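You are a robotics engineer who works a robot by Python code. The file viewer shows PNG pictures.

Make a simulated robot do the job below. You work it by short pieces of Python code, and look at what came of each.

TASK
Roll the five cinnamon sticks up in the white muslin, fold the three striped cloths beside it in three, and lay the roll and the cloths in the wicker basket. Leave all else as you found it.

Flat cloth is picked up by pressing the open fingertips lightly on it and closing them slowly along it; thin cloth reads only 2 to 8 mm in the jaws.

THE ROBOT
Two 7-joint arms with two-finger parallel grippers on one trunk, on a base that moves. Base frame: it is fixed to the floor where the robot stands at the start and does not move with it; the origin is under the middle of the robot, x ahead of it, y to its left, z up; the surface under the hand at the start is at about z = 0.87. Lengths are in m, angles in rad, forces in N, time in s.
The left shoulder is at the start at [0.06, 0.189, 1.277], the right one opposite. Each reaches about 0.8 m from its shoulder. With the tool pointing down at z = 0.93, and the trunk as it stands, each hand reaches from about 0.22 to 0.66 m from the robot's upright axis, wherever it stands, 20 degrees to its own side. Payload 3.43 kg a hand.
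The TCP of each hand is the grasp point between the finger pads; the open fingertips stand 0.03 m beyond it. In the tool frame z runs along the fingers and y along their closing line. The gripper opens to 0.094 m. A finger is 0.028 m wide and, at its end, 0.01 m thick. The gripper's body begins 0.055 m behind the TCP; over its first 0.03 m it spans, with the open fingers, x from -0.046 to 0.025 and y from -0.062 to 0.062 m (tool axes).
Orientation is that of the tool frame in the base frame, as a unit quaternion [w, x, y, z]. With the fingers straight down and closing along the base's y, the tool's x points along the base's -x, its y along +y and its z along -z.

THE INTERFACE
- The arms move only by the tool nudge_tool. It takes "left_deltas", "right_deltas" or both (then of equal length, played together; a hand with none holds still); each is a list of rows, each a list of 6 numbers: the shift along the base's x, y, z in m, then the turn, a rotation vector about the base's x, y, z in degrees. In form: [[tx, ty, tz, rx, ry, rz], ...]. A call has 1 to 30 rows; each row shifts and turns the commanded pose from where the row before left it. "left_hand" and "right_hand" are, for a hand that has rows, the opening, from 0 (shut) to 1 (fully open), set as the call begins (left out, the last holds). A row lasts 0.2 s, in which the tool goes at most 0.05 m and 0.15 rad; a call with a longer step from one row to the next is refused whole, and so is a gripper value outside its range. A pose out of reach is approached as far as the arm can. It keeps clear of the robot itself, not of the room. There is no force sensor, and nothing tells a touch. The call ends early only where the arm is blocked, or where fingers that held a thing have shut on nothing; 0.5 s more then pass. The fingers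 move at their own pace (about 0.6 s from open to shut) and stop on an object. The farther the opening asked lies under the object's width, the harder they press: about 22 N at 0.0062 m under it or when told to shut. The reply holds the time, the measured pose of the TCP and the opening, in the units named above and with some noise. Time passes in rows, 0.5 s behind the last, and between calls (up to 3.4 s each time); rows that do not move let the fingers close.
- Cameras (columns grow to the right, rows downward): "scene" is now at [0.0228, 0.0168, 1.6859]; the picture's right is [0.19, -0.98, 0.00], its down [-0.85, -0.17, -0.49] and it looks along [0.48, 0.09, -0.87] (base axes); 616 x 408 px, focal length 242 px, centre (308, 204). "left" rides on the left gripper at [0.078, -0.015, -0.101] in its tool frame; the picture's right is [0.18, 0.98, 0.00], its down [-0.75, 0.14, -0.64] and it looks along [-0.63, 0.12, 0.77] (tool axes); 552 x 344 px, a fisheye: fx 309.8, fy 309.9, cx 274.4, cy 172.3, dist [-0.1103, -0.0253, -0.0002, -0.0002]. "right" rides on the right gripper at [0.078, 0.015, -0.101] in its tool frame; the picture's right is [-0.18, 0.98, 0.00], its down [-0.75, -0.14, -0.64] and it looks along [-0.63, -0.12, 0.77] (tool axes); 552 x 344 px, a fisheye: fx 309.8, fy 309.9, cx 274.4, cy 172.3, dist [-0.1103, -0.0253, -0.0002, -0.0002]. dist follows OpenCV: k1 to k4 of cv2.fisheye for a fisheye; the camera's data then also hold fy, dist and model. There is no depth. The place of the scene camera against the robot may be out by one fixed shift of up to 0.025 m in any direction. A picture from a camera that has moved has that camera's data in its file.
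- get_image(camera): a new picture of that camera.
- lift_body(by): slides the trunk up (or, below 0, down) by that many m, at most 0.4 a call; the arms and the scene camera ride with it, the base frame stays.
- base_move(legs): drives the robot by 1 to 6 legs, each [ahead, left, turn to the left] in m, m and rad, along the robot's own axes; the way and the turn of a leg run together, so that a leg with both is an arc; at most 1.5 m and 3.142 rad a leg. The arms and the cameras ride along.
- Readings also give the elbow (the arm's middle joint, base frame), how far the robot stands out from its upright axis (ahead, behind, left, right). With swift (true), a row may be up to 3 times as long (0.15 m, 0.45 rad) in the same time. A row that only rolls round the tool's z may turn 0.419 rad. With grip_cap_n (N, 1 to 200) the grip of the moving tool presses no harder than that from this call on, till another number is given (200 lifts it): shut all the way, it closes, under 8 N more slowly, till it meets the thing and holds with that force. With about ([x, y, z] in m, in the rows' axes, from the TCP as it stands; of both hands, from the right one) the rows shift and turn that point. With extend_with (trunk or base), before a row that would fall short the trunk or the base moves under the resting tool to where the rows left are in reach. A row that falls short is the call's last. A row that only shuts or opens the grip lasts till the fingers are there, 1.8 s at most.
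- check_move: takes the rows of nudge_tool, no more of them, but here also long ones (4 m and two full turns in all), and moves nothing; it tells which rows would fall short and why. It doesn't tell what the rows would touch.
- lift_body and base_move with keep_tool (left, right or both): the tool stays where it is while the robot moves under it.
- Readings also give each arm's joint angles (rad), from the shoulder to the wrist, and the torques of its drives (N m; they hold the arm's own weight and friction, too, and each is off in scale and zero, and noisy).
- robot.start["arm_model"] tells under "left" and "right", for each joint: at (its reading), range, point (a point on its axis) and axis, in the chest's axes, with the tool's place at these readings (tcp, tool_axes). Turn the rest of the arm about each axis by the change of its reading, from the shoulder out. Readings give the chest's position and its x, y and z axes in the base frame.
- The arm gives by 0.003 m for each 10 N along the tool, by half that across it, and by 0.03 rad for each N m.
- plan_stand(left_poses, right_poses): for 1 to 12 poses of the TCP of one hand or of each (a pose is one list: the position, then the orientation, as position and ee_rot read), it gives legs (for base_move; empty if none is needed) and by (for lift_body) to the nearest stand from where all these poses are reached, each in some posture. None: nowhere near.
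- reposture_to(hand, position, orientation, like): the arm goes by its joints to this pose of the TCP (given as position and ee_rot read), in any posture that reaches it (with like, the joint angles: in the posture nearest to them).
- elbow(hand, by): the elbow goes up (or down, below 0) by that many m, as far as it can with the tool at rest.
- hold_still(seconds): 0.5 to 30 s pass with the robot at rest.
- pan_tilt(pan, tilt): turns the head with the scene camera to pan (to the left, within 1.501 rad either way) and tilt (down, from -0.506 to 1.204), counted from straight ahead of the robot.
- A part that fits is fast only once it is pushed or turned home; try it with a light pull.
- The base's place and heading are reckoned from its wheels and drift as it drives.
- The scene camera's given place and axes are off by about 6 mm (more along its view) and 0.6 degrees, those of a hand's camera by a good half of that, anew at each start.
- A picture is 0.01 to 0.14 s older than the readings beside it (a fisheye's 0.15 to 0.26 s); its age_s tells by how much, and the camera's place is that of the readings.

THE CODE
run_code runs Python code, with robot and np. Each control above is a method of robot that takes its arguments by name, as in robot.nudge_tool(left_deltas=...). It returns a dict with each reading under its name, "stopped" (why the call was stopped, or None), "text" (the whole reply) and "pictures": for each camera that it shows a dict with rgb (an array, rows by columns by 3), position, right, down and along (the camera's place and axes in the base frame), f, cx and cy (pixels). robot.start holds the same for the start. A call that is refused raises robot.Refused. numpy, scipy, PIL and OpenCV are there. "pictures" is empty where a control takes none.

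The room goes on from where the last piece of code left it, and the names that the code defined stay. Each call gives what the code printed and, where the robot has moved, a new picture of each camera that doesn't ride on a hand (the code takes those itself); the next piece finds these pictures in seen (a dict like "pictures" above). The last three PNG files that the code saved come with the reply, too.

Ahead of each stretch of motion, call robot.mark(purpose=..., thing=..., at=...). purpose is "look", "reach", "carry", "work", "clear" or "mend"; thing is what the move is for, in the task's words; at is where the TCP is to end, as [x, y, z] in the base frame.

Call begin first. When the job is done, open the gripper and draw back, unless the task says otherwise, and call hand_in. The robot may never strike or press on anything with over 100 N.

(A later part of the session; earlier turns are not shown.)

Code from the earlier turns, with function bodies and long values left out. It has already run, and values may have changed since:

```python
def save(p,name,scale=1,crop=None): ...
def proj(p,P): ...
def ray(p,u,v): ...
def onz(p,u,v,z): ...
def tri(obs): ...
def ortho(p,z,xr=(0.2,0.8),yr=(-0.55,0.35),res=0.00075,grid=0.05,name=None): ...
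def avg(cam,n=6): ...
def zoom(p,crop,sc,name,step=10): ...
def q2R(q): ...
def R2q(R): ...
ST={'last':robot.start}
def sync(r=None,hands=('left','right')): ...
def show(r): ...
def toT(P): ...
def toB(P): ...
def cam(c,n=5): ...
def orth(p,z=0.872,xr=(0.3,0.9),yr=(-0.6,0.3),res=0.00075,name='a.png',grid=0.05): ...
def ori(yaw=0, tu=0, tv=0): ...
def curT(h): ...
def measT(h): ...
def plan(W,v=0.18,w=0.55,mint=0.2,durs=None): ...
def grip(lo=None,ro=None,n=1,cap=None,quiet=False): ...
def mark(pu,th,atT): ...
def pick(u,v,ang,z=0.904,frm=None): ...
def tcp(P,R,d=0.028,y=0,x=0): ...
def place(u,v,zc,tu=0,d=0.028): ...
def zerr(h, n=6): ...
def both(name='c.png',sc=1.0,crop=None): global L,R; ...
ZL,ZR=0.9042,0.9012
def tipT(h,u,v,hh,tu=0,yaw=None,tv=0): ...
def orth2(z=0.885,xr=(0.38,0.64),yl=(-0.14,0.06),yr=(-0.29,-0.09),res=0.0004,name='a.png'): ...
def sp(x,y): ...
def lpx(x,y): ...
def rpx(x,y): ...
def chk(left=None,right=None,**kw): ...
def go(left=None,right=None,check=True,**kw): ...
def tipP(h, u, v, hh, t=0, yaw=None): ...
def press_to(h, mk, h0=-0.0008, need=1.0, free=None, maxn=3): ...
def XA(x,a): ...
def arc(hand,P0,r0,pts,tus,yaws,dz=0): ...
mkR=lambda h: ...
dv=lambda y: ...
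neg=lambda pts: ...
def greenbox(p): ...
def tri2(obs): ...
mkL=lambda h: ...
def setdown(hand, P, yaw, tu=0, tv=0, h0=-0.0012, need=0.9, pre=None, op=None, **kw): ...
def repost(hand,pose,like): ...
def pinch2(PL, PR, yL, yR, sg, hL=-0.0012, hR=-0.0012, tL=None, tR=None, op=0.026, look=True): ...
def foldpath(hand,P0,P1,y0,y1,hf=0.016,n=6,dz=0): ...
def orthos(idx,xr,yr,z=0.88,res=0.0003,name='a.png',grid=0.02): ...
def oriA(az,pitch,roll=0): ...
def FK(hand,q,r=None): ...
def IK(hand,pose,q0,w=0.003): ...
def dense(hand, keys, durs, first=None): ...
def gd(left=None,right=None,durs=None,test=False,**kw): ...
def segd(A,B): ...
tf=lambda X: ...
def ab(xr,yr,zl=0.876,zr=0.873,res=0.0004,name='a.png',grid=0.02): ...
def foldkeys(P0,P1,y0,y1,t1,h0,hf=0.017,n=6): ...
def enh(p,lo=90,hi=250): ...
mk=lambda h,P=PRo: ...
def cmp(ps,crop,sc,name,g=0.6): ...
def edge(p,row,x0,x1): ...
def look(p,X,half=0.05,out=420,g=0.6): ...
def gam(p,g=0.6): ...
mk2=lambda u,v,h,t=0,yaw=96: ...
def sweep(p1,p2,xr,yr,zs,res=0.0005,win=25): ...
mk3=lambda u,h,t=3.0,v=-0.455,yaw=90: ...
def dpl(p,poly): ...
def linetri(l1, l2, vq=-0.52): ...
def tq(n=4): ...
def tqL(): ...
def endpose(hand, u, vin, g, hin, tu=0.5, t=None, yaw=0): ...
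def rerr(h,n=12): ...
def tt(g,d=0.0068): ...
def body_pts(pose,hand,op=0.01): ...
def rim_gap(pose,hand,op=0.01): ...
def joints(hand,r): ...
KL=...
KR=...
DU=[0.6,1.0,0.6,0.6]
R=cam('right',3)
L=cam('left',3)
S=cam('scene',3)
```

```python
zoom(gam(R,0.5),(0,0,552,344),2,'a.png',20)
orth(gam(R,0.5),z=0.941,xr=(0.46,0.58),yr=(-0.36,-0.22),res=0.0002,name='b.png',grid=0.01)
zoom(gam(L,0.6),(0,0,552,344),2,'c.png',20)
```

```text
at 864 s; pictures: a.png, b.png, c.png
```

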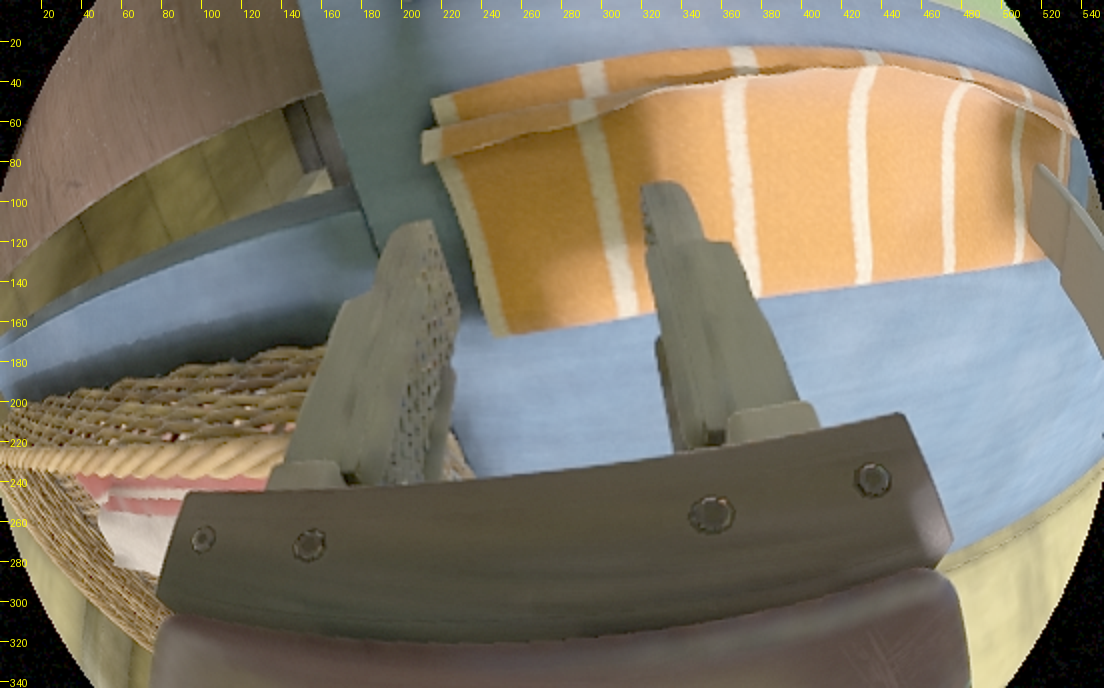

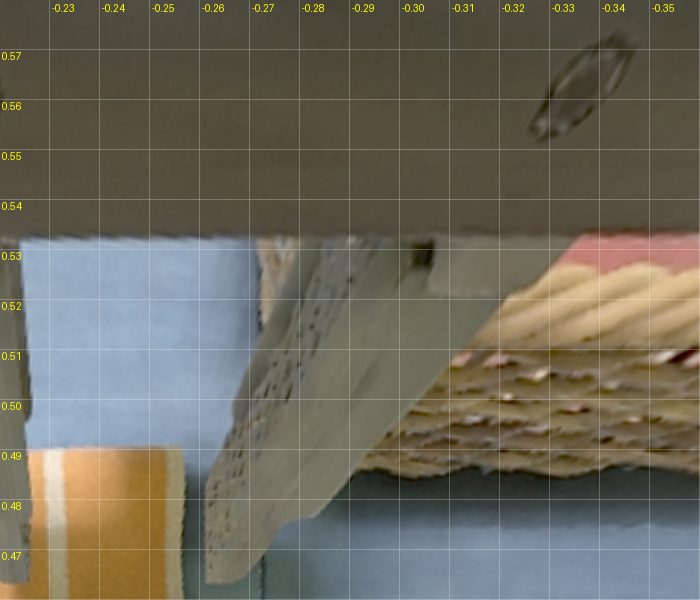

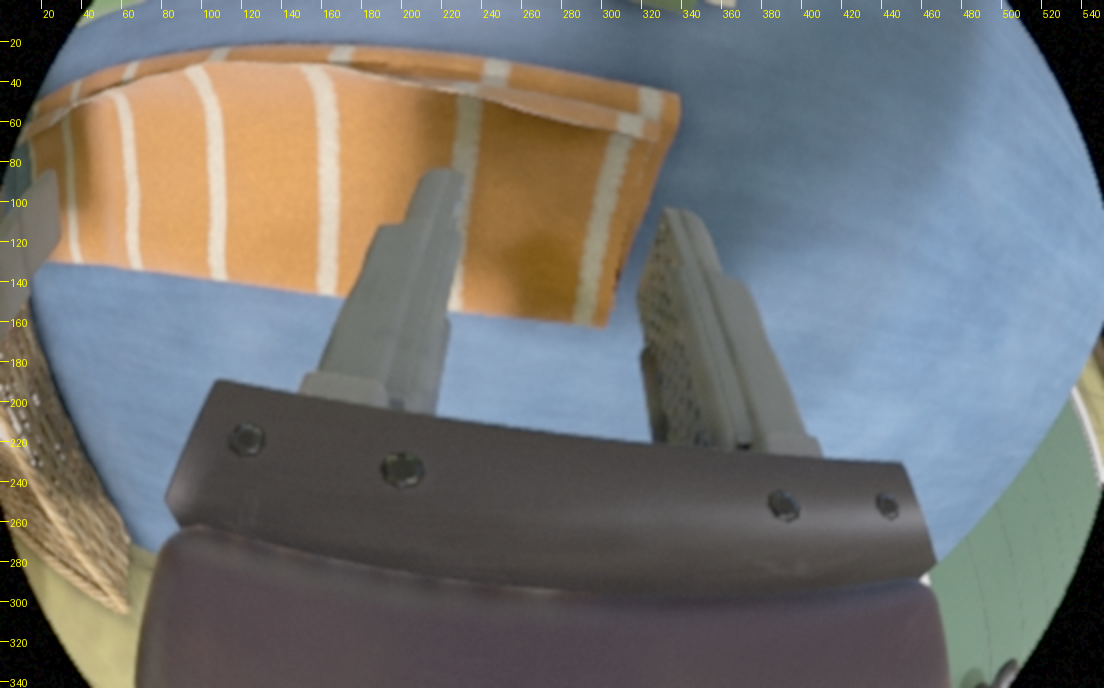

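```python
L=cam('left',8);R=cam('right',8)
zoom(gam(R,0.7),(200,10,552,110),4,'a.png',10)
zoom(gam(L,0.7),(0,10,352,110),4,'b.png',10)
for a,b in (((435,33),(97,32)),((482,40),(157,33)),((368,39),(58,45))):
    print(tri([(R,*a),(L,*b)]))
```

```text
(array([ 0.45761322, -0.15157609,  0.88572308]), array([0.0009, 0.0009]))
(array([ 0.45877007, -0.11179095,  0.88619965]), array([0., 0.]))
(array([ 0.46338805, -0.19169573,  0.88082209]), array([0.0005, 0.0005]))
at 864 s; pictures: a.png, b.png
```

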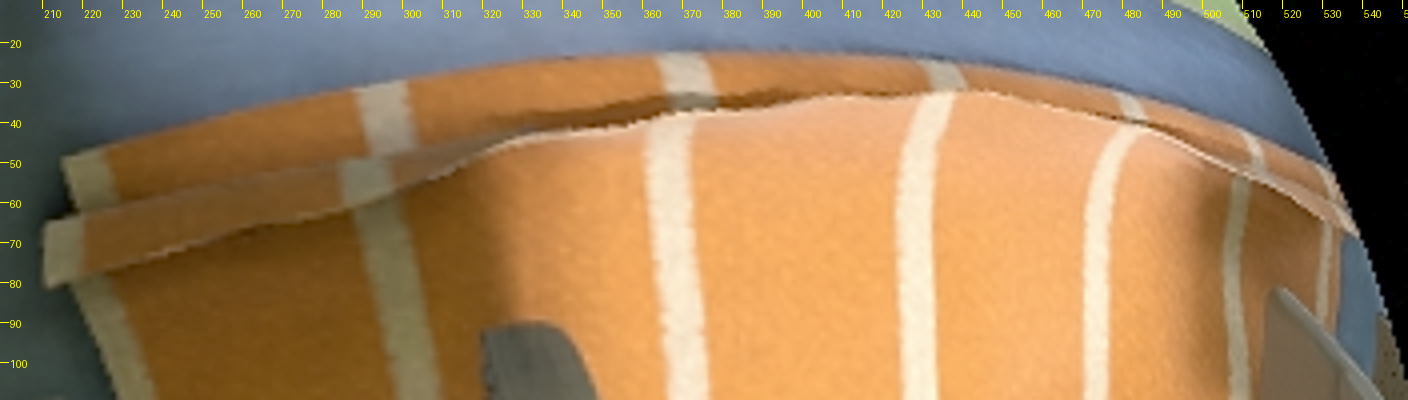

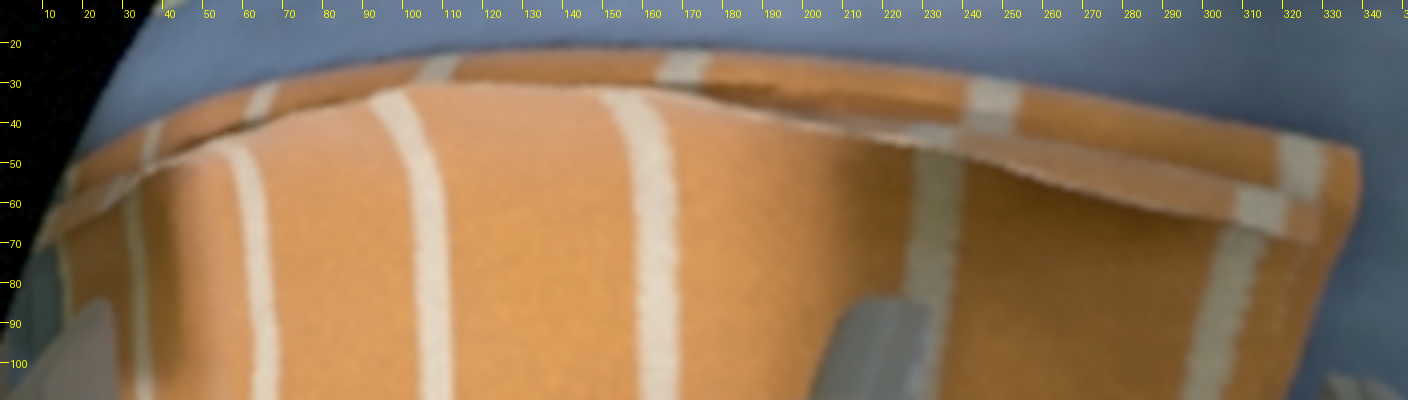

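```python
mark('reach','orange striped cloth',(0.4965,-0.042,ZL))
go(left=[endpose('left',0.4968,-0.067,0.049,0.014,t=0.3),endpose('left',0.4965,-0.0665,0.049,-0.0004,t=0.3)],durs=[0.2,0.6])
print('centre',ST['last']['left_position'][2]-ZL,zerr('left',1))
L=cam('left',3)
zoom(gam(L,0.7),(160,20,400,200),4,'a.png',20)
```

```text
t 865.3 stopped None
left [0.4969 0.0141 0.9051] err mm [-0.9 -0.5  1.4] deg [-0.1  0.1  0.3] open 0.0463 q [-0.66  0.91  0.53  1.4   0.01  0.28  0.67] tau [-0.03, -11.92, -6.02, -3.36, 0.02, -0.02, 0.15]
right [ 0.5203 -0.1897  0.9305] err mm [0.4 0.7 1.3] deg [-0.2 -0.   0.2] open 0.0473 q [ 0.22  0.66  0.72  1.66 -0.04  0.11 -0.2 ] tau [0.19, -9.72, -8.22, -1.82, 0.0, -0.01, 0.15]
centre 0.0009000000000000119 [-1.2  0.5  1.9]
at 865 s; pictures: scene, a.png
```

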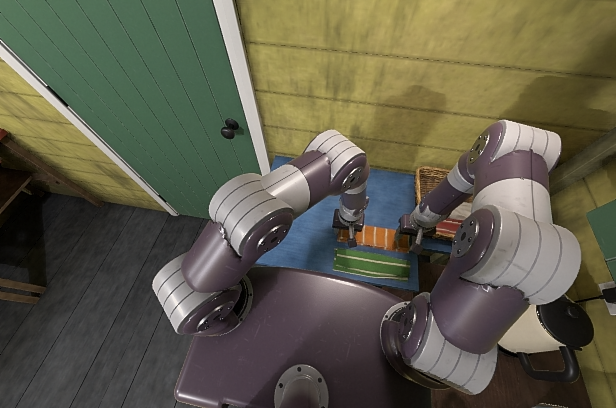

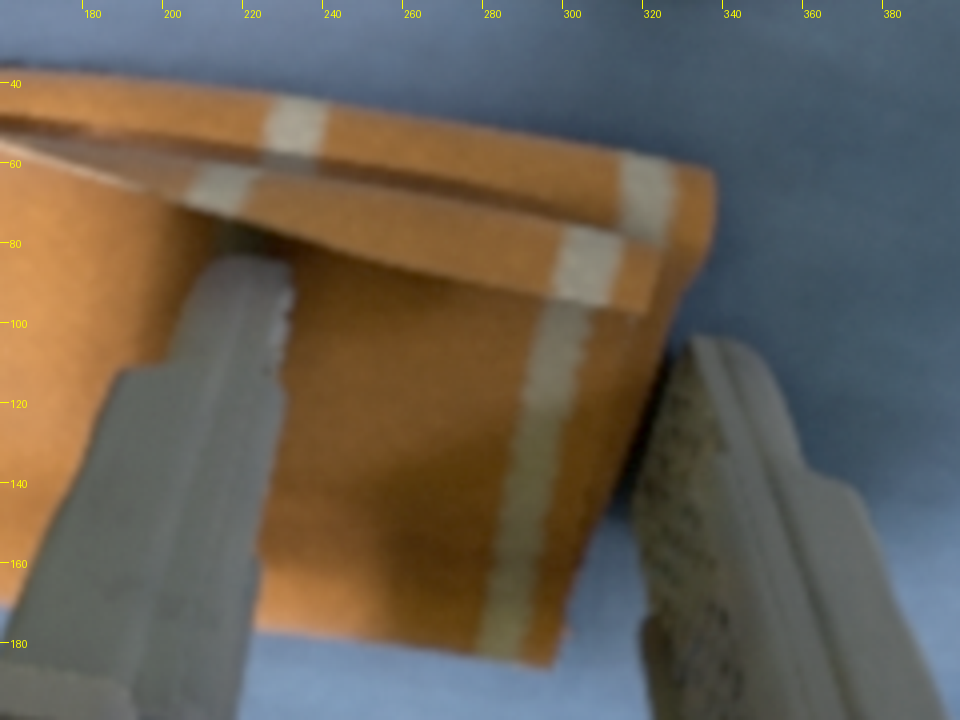

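```python
go(left=[endpose('left',0.4965,-0.0665,g,-0.0004,t=0.3) for g in (0.047,0.038,0.029)],lo=0.028,cap=7,durs=[0.2,0.6,0.6])
print('centre',ST['last']['left_position'][2]-ZL,zerr('left',1))
L=cam('left',3)
zoom(gam(L,0.7),(160,20,400,200),4,'a.png',20)
```

```text
t 866.9 stopped None
left [0.4989 0.0048 0.9055] err mm [-0.   0.1  1.8] deg [-0.2  0.4  0.3] open 0.0256 q [-0.68  0.93  0.52  1.38  0.02  0.3   0.67] tau [-0.33, -11.97, -5.98, -3.52, -0.03, 0.04, 0.17]
right [ 0.5207 -0.189   0.9305] err mm [0.8 1.4 1.3] deg [-0.2 -0.   0.2] open 0.0473 q [ 0.22  0.66  0.72  1.65 -0.04  0.12 -0.2 ] tau [0.36, -10.14, -8.41, -1.42, 0.06, 0.04, 0.06]
centre 0.0012999999999999678 [0.2 1.  2.3]
at 867 s; pictures: scene, a.png
```

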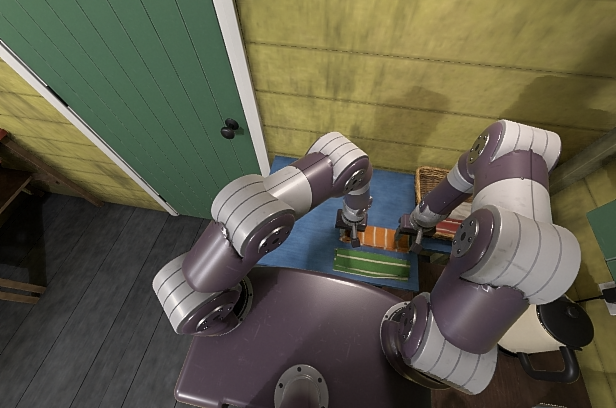

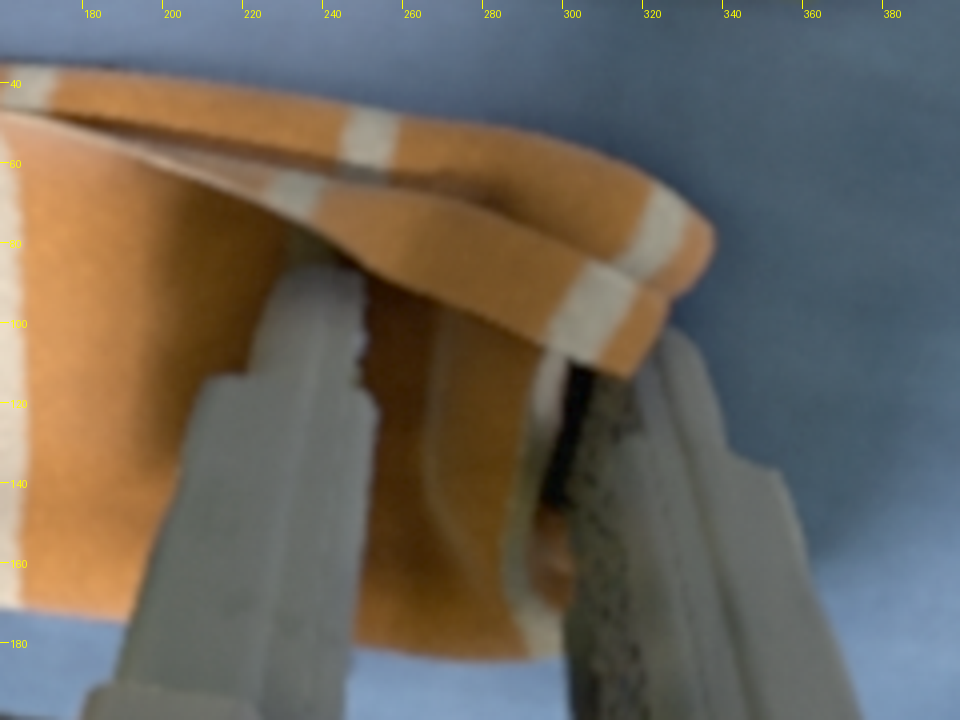

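```python
go(left=[endpose('left',0.4965,-0.0665,g,hh,t=0.3) for g,hh in ((0.026,0.0),(0.015,0.0002),(0.006,0.0008))],lo=0.0,cap=9,durs=[0.2,0.4,0.4])
op=ST['last']['left_opening']
L=cam('left',3)
zoom(gam(L,0.7),(160,20,400,200),4,'c.png',20)
if op>0.003:
    mark('carry','orange striped cloth',(0.4965,-0.033,ZL+0.02))
    go(left=[tipT('left',0.4965,-0.060,0.010,0.5,0,0),tipT('left',0.4965,-0.033,0.020,0.5,0,0)],right=[tipT('right',0.496,-0.244,0.026,0.5,0,0),tipT('right',0.496,-0.219,0.020,0.5,0,0)],durs=[0.3,0.7])
    R=cam('right',3);L=cam('left',3)
    orth(gam(R,0.8),z=0.873,xr=(0.43,0.57),yr=(-0.29,-0.15),res=0.0002,name='b.png',grid=0.01)
    zoom(gam(L,0.7),(0,0,400,220),3,'a.png',20)
```

```text
t 868.3 stopped None
left [ 0.5003 -0.0069  0.9056] err mm [ 0.1 -0.1  0.6] deg [0.1 0.3 0.3] open 0.0047 q [-0.7   0.95  0.5   1.35 -0.    0.33  0.72] tau [-0.05, -12.01, -6.11, -3.76, -0.04, -0.26, 0.15]
right [ 0.5208 -0.1891  0.9305] err mm [0.9 1.3 1.3] deg [-0.2 -0.   0.2] open 0.0473 q [ 0.22  0.66  0.72  1.65 -0.04  0.12 -0.2 ] tau [0.37, -10.6, -8.4, -1.6, 0.06, -0.05, 0.09]
t 869.9 stopped None
left [0.496  0.0238 0.9232] err mm [-0.8  0.4 -1. ] deg [-0.2  0.3  0.4] open 0.0047 q [-0.64  0.85  0.54  1.46 -0.    0.29  0.66] tau [-0.24, -12.88, -7.49, -4.22, -0.09, 0.13, 0.21]
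right [ 0.5185 -0.1603  0.9223] err mm [1.2 1.2 1.1] deg [-0.1  0.   0.2] open 0.0473 q [ 0.14  0.67  0.73  1.66 -0.01  0.08 -0.13] tau [0.35, -10.14, -8.32, -1.1, 0.08, -0.06, 0.11]
at 870 s; pictures: scene, c.png, b.png, a.png
```

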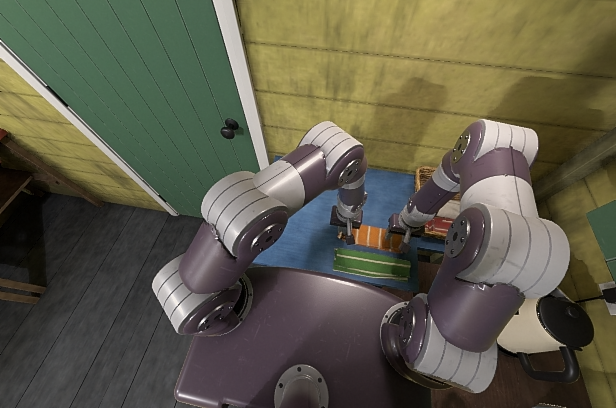

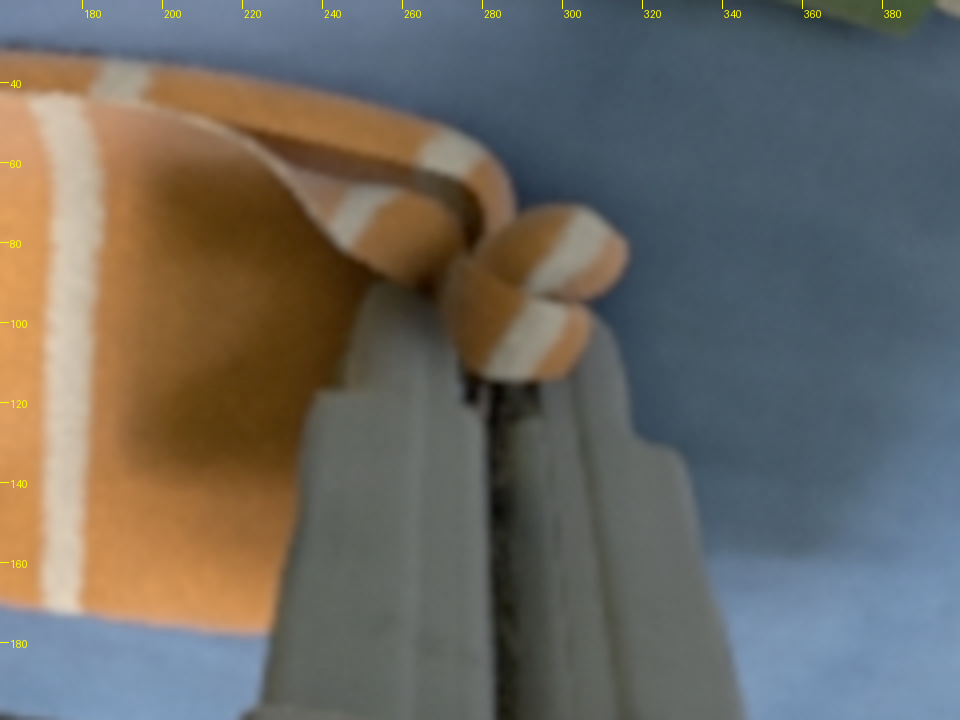

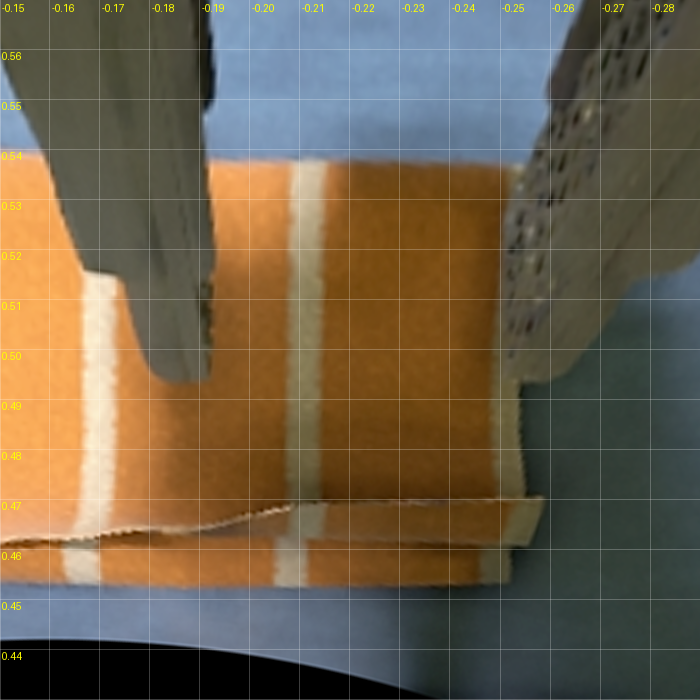

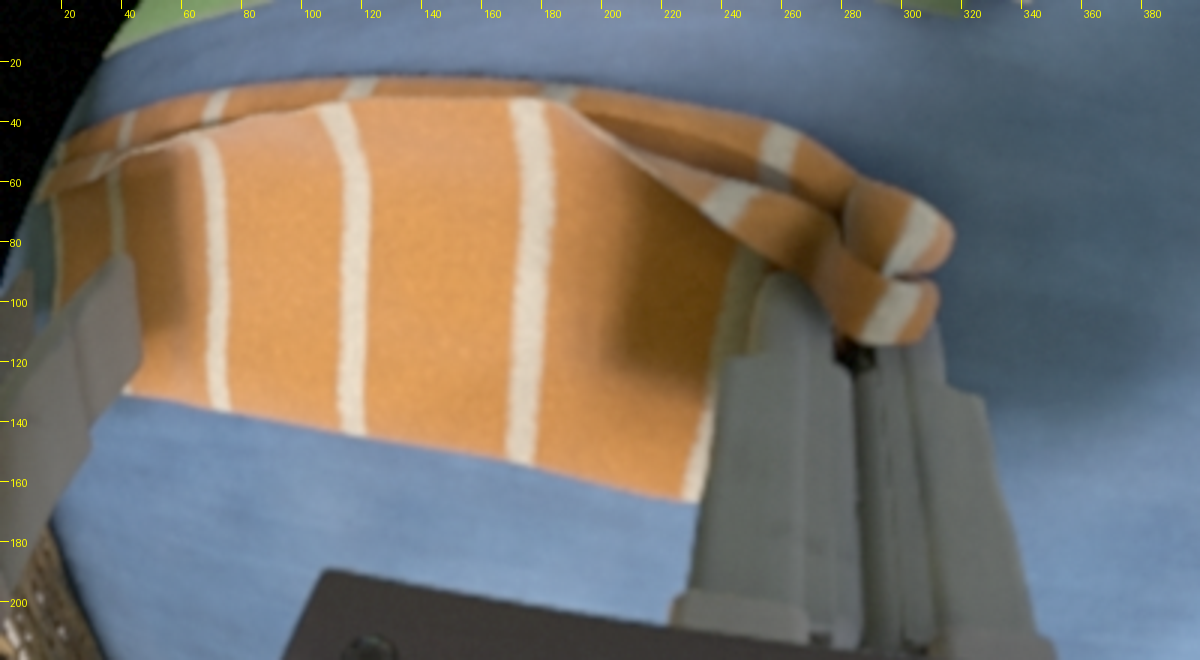

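```python
mark('reach','orange striped cloth',(0.4935,-0.23,ZR))
go(right=[endpose('right',0.494,-0.2045,0.049,0.017,t=0.3),endpose('right',0.4935,-0.205,0.049,-0.0030,t=0.3)],durs=[0.4,0.6])
print('centre',ST['last']['right_position'][2]-ZR,zerr('right',1))
R=cam('right',3)
zoom(gam(R,0.7),(150,20,390,200),4,'a.png',20)
```

```text
t 871.9 stopped None
left [0.4962 0.024  0.9235] err mm [-0.6  0.6 -0.7] deg [-0.2  0.3  0.3] open 0.0047 q [-0.64  0.85  0.54  1.46 -0.    0.29  0.66] tau [0.21, -12.83, -7.51, -4.01, 0.04, 0.06, 0.13]
right [ 0.5173 -0.1706  0.9014] err mm [1.2 1.7 3.3] deg [0.1 0.3 0.2] open 0.047 q [ 0.18  0.72  0.78  1.57  0.12  0.07 -0.31] tau [0.72, -8.28, -6.89, -0.86, -0.13, -0.31, 0.28]
centre 0.00019999999999997797 [3.4 1.7 4.5]
at 872 s; pictures: scene, a.png
```

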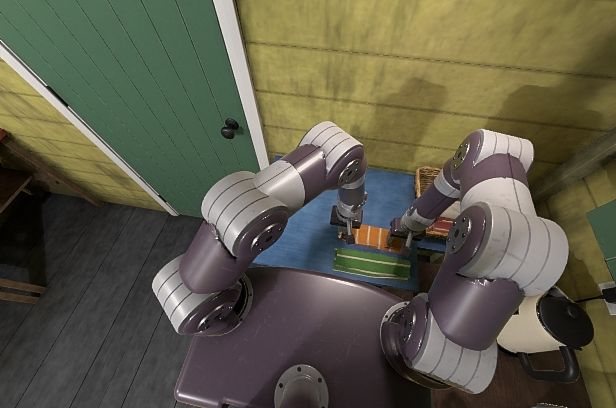

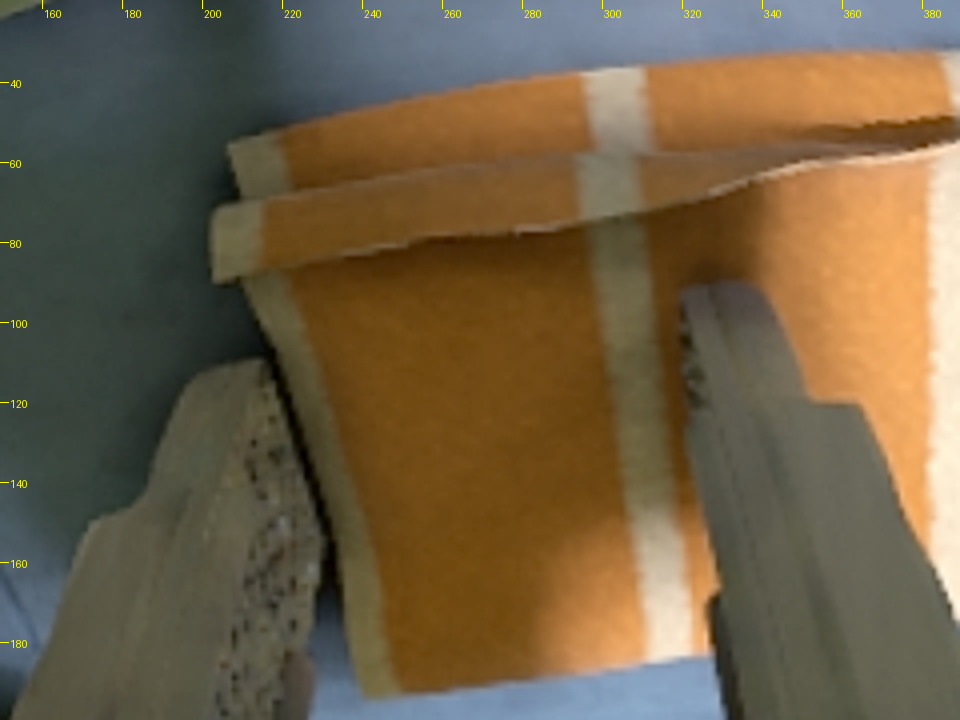

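```python
go(right=[endpose('right',0.4935,-0.205,g,-0.0020,t=0.3) for g in (0.047,0.038,0.029)],ro=0.028,cap=7,durs=[0.2,0.6,0.6])
print('centre',ST['last']['right_position'][2]-ZR,zerr('right',1))
R=cam('right',3)
zoom(gam(R,0.7),(150,20,390,200),4,'a.png',20)
```

```text
t 873.6 stopped None
left [0.4965 0.0236 0.9234] err mm [-0.3  0.2 -0.8] deg [-0.2  0.3  0.3] open 0.0047 q [-0.64  0.85  0.54  1.46 -0.    0.29  0.66] tau [-0.05, -13.17, -7.43, -3.8, -0.13, 0.06, 0.2]
right [ 0.5166 -0.1615  0.9016] err mm [1.7 0.9 2.5] deg [0.  0.3 0. ] open 0.0259 q [ 0.15  0.73  0.76  1.59  0.11  0.06 -0.26] tau [-0.57, -8.64, -6.58, -0.97, 0.03, 0.1, 0.17]
centre 0.00039999999999995595 [3.8 1.1 3.7]
at 874 s; pictures: scene, a.png
```

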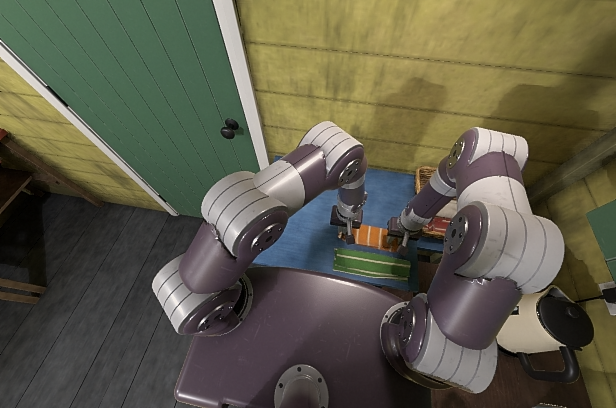

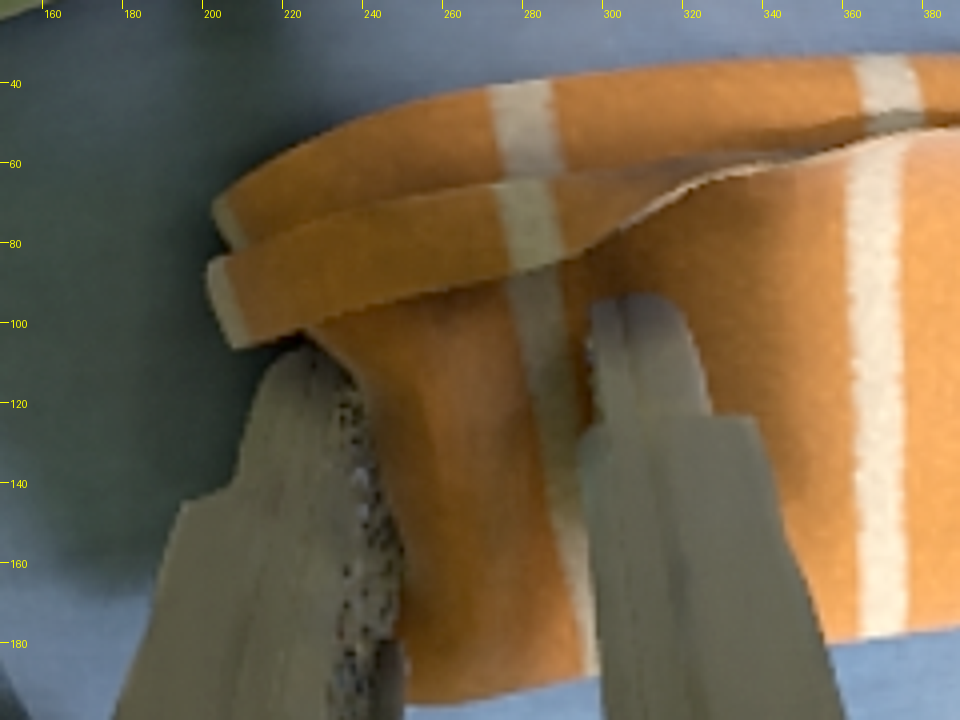

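```python
go(right=[endpose('right',0.4935,-0.205,g,hh,t=0.3) for g,hh in ((0.026,-0.0016),(0.015,-0.0012),(0.006,-0.0006))],ro=0.0,cap=9,durs=[0.2,0.4,0.4])
op=ST['last']['right_opening']
R=cam('right',3)
zoom(gam(R,0.7),(150,20,390,200),4,'c.png',20)
if op>0.003:
    D=0.172
    mark('carry','orange striped cloth',(0.569,-0.528,ZR+0.028))
    gd([(0.4965,-0.033,0.020,0,0),(0.497,-0.035,0.05,1,0),(0.503,-0.05,0.10,3,0)],[(0.4935,-0.208,-0.0006,0,0),(0.4945,-0.035-D,0.045,0,0),(0.501,-0.05-D,0.10,0,0)],[0.6,0.6],cap=9)
    R=cam('right',3);L=cam('left',3);S=cam('scene',3)
    zoom(gam(R,0.7),(152,0,552,220),3,'a.png',20)
    zoom(gam(L,0.7),(0,0,400,220),3,'b.png',20)
```

```text
t 874.9 stopped None
left [0.4965 0.0236 0.9234] err mm [-0.3  0.2 -0.8] deg [-0.2  0.3  0.3] open 0.0047 q [-0.64  0.85  0.54  1.46 -0.    0.29  0.66] tau [0.29, -13.34, -7.37, -3.86, -0.03, 0.06, 0.14]
right [ 0.515  -0.1502  0.9018] err mm [1.4 0.8 1.2] deg [ 0.   0.3 -0.1] open 0.0041 q [ 0.11  0.73  0.75  1.61  0.11  0.05 -0.22] tau [-0.39, -9.93, -7.29, -1.3, 0.08, 0.02, 0.07]
t 876.5 stopped None
left [0.5034 0.0074 1.0035] err mm [-0.7 -0.7 -0.7] deg [0.  0.3 0.3] open 0.0047 q [-0.67  0.64  0.5   1.57  0.    0.38  0.67] tau [0.5, -12.23, -7.82, -4.67, -0.04, -0.06, 0.2]
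right [ 0.5236 -0.163   1.0017] err mm [0.7 0.9 0.5] deg [-0.2 -0.  -0.2] open 0.0038 q [ 0.14  0.46  0.63  1.81 -0.02  0.24 -0.13] tau [-0.16, -9.13, -9.64, -2.39, -0.02, 0.02, 0.13]
at 877 s; pictures: scene, c.png, a.png, b.png
```

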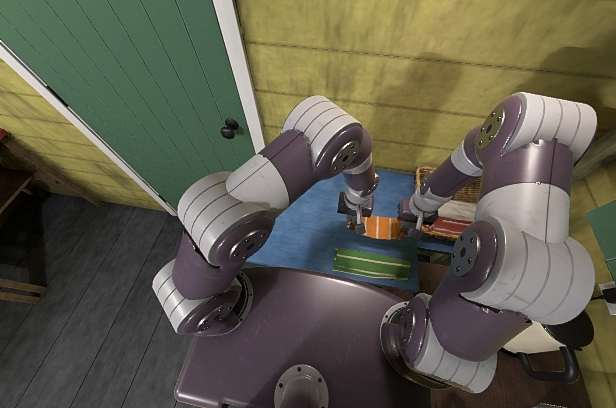

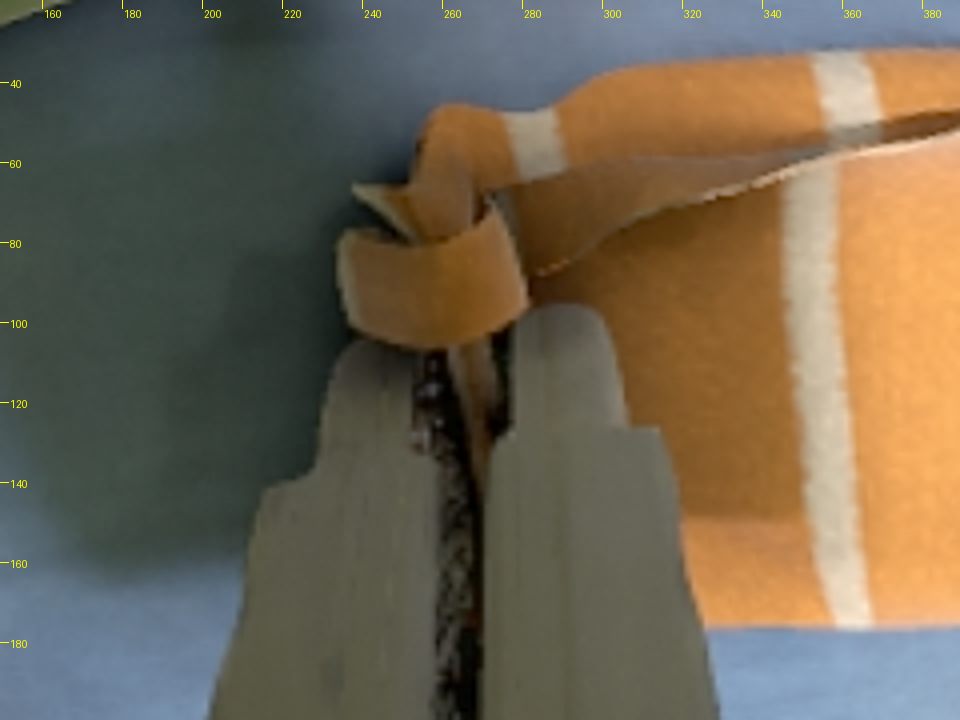

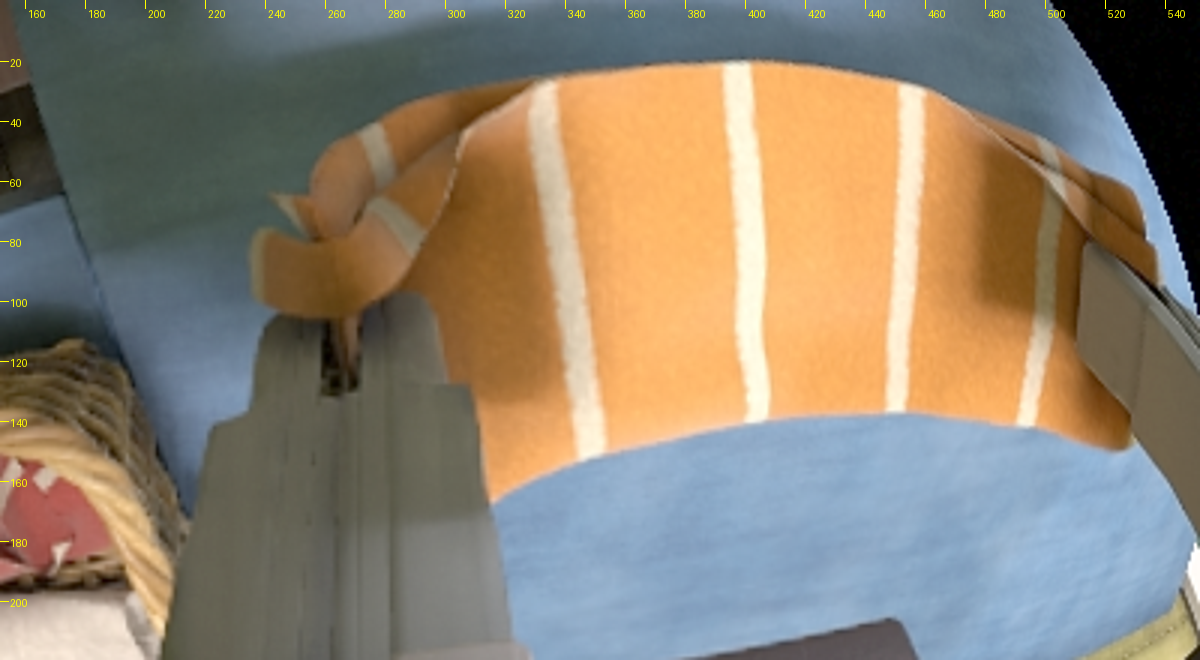

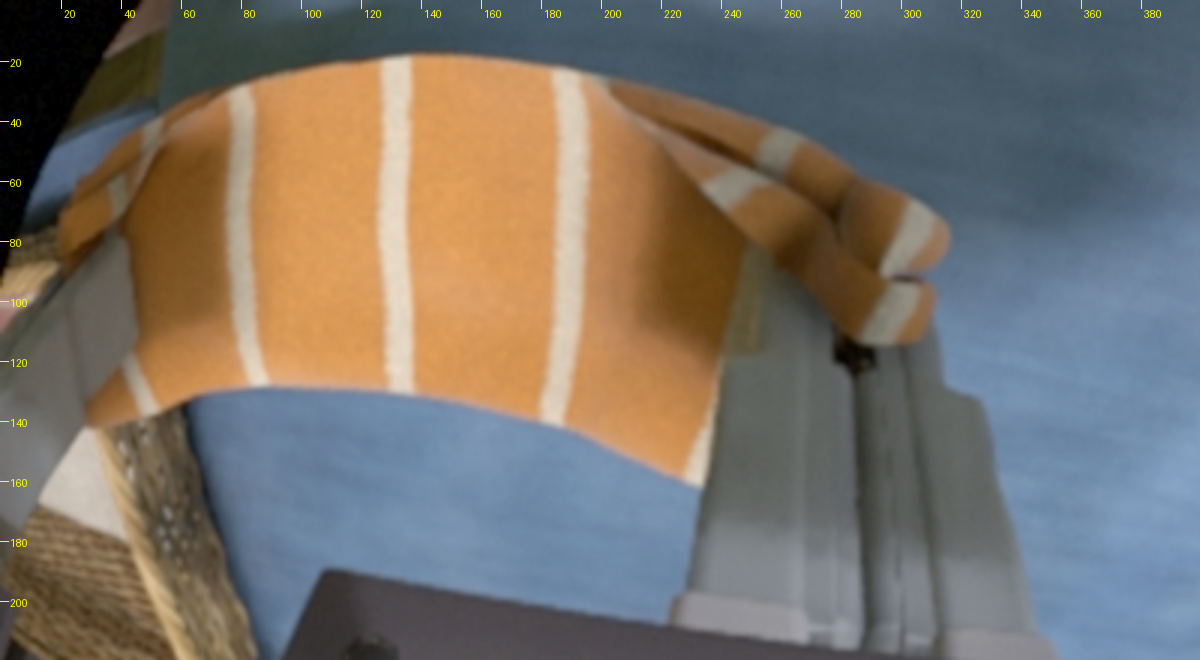

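```python
print(tri([(R,403,138),(L,133,130)]),tri([(R,397,20),(L,132,18)]))
D=0.174
KL=[(0.503,-0.05,0.10,3,0),(0.52,-0.115,0.138,9,0),(0.555,-0.27,0.142,22,0),(0.571,-0.354,0.120,30,0)]
KR=[(0.501,-0.222,0.10,0,0),(0.519,-0.115-D,0.138,0,0),(0.555,-0.27-D,0.135,0,0),(0.570,-0.354-D+0.002,0.108,1,0)]
DU=[0.8,1.0,0.8]
print([round(rim_gap(p,'left')*1000) for p in dense('left',KL,DU)],[round(rim_gap(p,'right')*1000) for p in dense('right',KR,DU)])
gd(KL,KR,DU,cap=9)
R=cam('right',3);L=cam('left',3);S=cam('scene',3)
zoom(gam(R,0.8),(0,0,552,260),2,'a.png',20)
zoom(gam(L,0.8),(0,0,552,260),2,'b.png',20)
zoom(S,(395,150,555,280),7,'c.png',10)
```

```text
(array([ 0.54165973, -0.14186112,  0.9454502 ]), array([0.0011, 0.0011])) (array([ 0.46112797, -0.14332747,  0.94279627]), array([0.0012, 0.0012]))
[209, 199, 185, 168, 145, 118, 92, 74, 67, 55, 48, 51, 49] [51, 52, 57, 62, 62, 61, 61, 62, 62, 60, 54, 49, 46]
t 880.5 stopped None
left [ 0.5973 -0.2764  1.0193] err mm [-0.2 -0.6 -0.9] deg [0.1 0.5 0.3] open 0.0047 q [-0.96  1.3   0.12  0.7   0.01  0.5   0.96] tau [0.32, -18.32, -10.25, -6.71, -0.03, -0.55, 0.17]
right [ 0.6264 -0.4565  1.0104] err mm [0.9 1.3 1.2] deg [ 0.   0.2 -0.2] open 0.0038 q [ 0.72  1.03  0.24  1.03 -0.    0.82 -0.72] tau [0.45, -14.43, -11.81, -4.03, 0.02, 0.07, 0.09]
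at 880 s; pictures: scene, a.png, b.png, c.png
```

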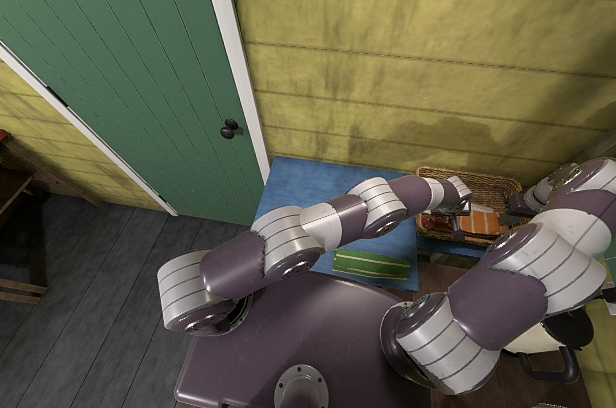

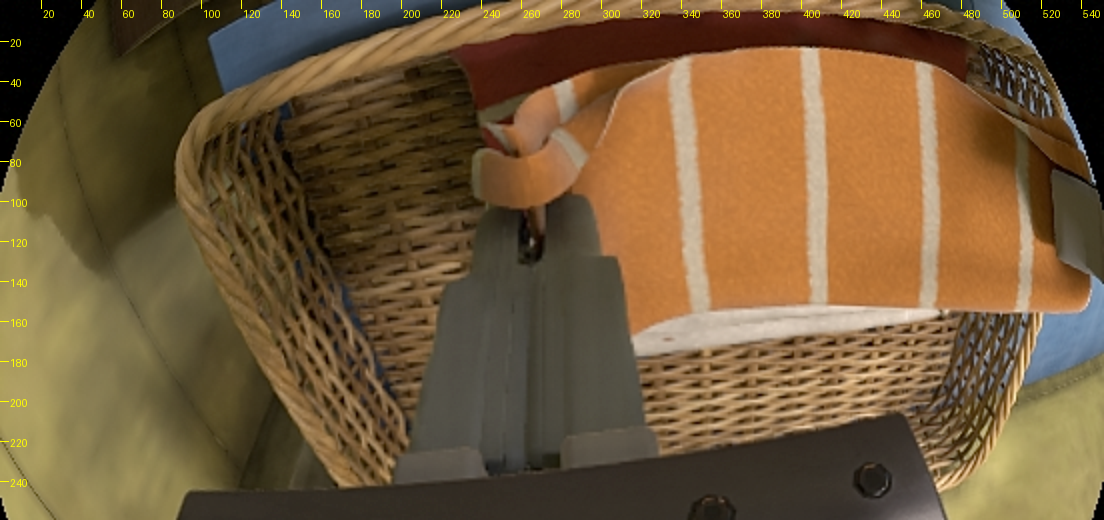

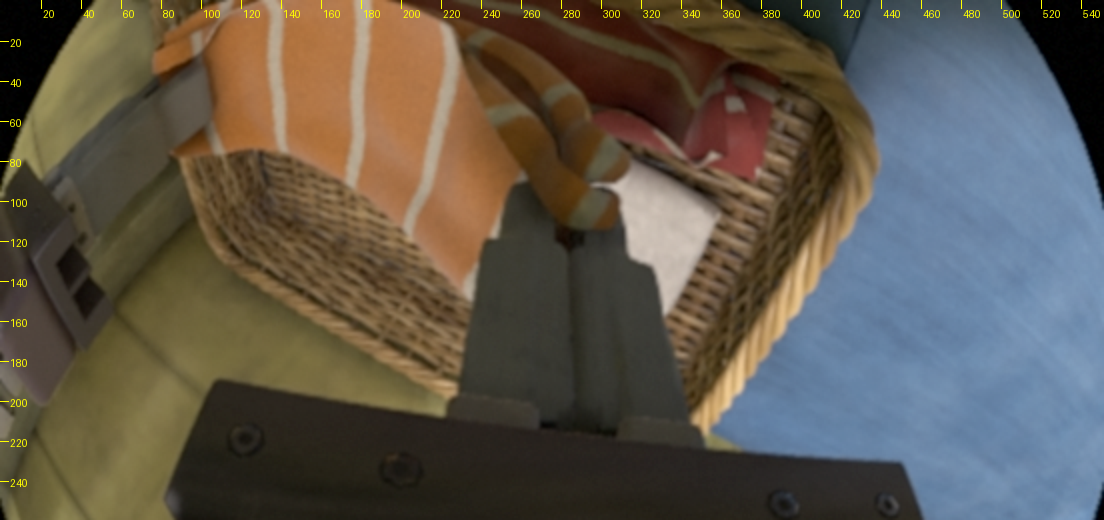

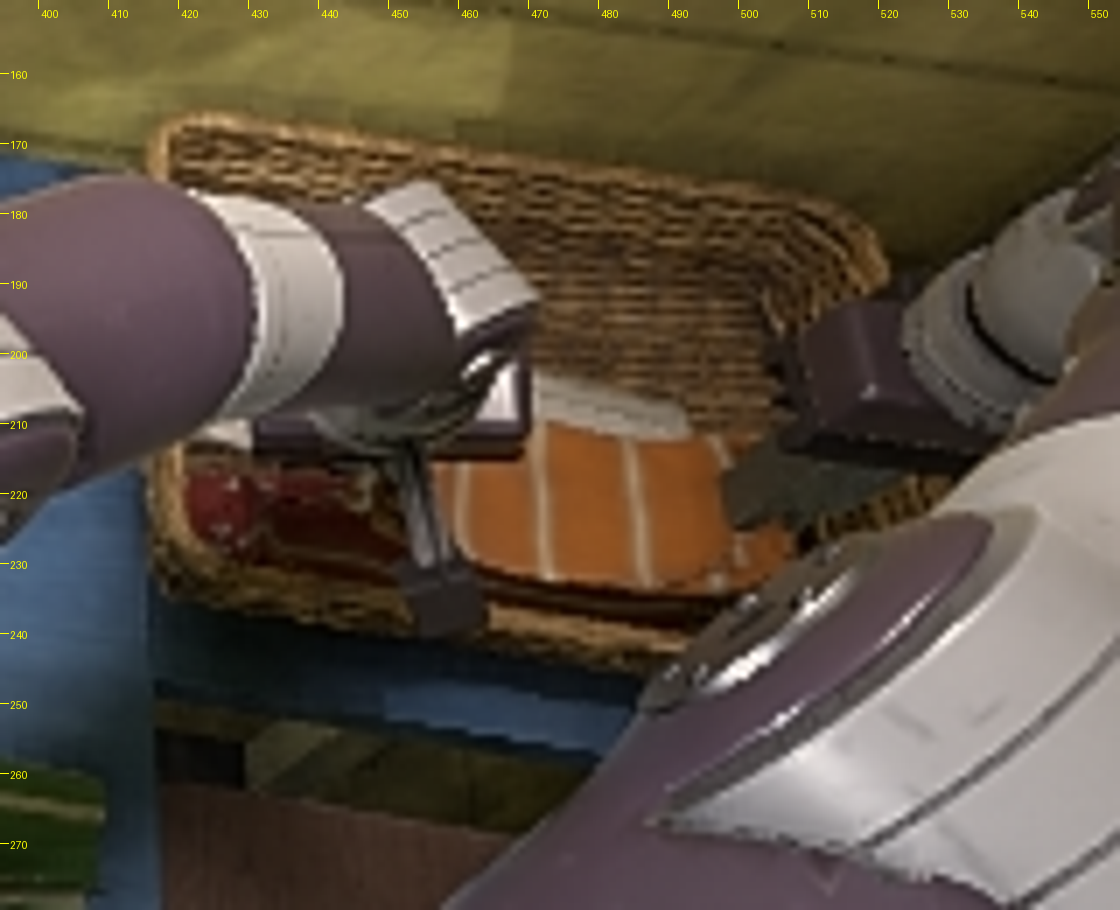

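```python
KL=[(0.571,-0.354,0.120,30,0),(0.574,-0.354,0.080,30.5,0),(0.573,-0.353,0.045,30.5,0)]
KR=[(0.570,-0.526,0.108,1,0),(0.573,-0.527,0.066,1,0),(0.572,-0.527,0.034,1,0)]
print([round(rim_gap(p,'left',0.02)*1000) for p in dense('left',KL,[0.6,0.8])])
gd(KL,KR,[0.6,0.8],cap=9)
R=cam('right',3);L=cam('left',3);S=cam('scene',3)
zoom(gam(R,0.7),(100,0,552,230),2,'a.png',20)
zoom(gam(L,0.7),(50,0,500,230),2,'b.png',20)
print(zerr('left',1),zerr('right',1))
```

```text
[41, 36, 26, 21, 16, 12, 9]
t 882.6 stopped None
left [ 0.5992 -0.275   0.9436] err mm [-0.  -0.6 -1.4] deg [-0.2  0.3  0.3] open 0.0047 q [-0.95  1.55  0.06  0.53  0.01  0.47  0.96] tau [0.13, -17.9, -10.41, -7.37, -0.01, -0.5, 0.15]
right [ 0.6285 -0.4572  0.9353] err mm [0.9 1.4 0.1] deg [ 0.   0.2 -0.2] open 0.0038 q [ 0.72  1.23  0.24  0.9  -0.    0.76 -0.72] tau [0.28, -15.21, -11.6, -4.32, 0.03, 0.13, 0.15]
[-0.2 -0.2 -0.6] [3.3 1.8 1.5]
at 883 s; pictures: scene, a.png, b.png
```

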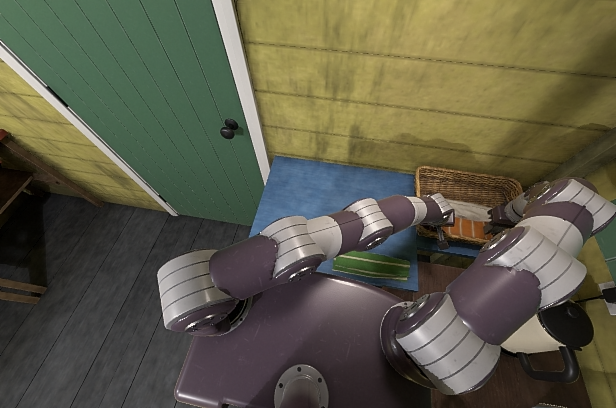

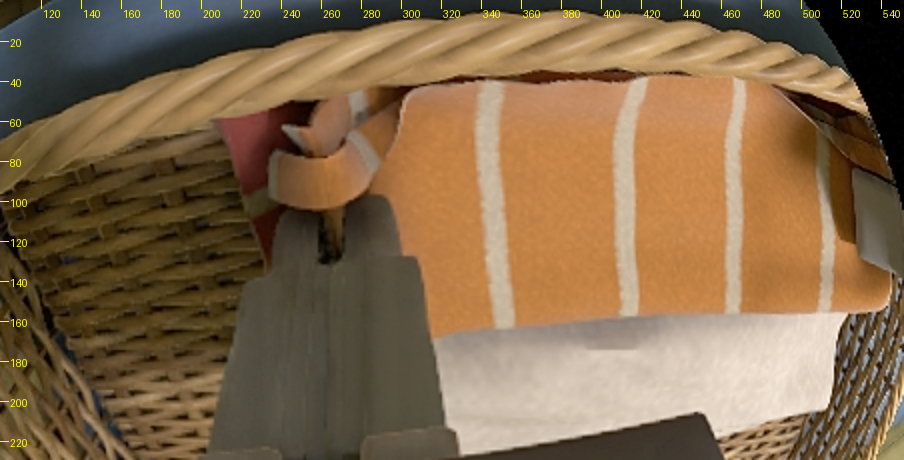

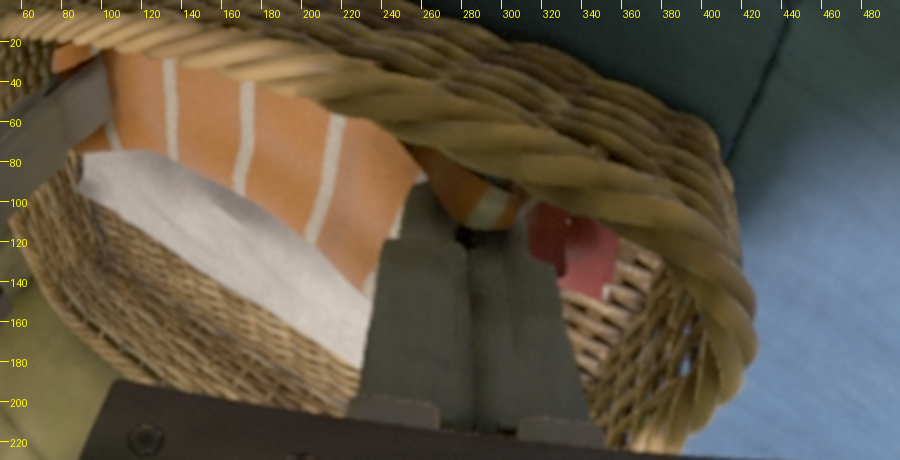

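```python
mark('clear','orange striped cloth',(0.572,-0.545,ZR+0.07))
gd(None,[(0.572,-0.527,0.034,1,0),(0.572,-0.537,0.033,2,0),(0.572,-0.546,0.033,3,0)],[0.4,0.4],ro=0.040,cap=20)
R=cam('right',3)
zoom(gam(R,0.7),(150,20,450,200),4,'a.png',20)
```

```text
t 883.8 stopped None
left [ 0.5992 -0.2721  0.9444] err mm [-0.   2.3 -0.6] deg [-0.3  0.4  0.4] open 0.0047 q [-0.95  1.54  0.07  0.53  0.01  0.46  0.96] tau [-0.49, -17.85, -10.49, -7.26, -0.08, -0.48, 0.2]
right [ 0.6311 -0.473   0.9357] err mm [2.2 3.8 1.5] deg [-0.   0.2 -0.1] open 0.0398 q [ 0.75  1.26  0.22  0.86 -0.    0.74 -0.76] tau [5.88, -13.08, -10.49, -4.28, 0.11, -0.12, 0.1]
at 884 s; pictures: scene, a.png
```

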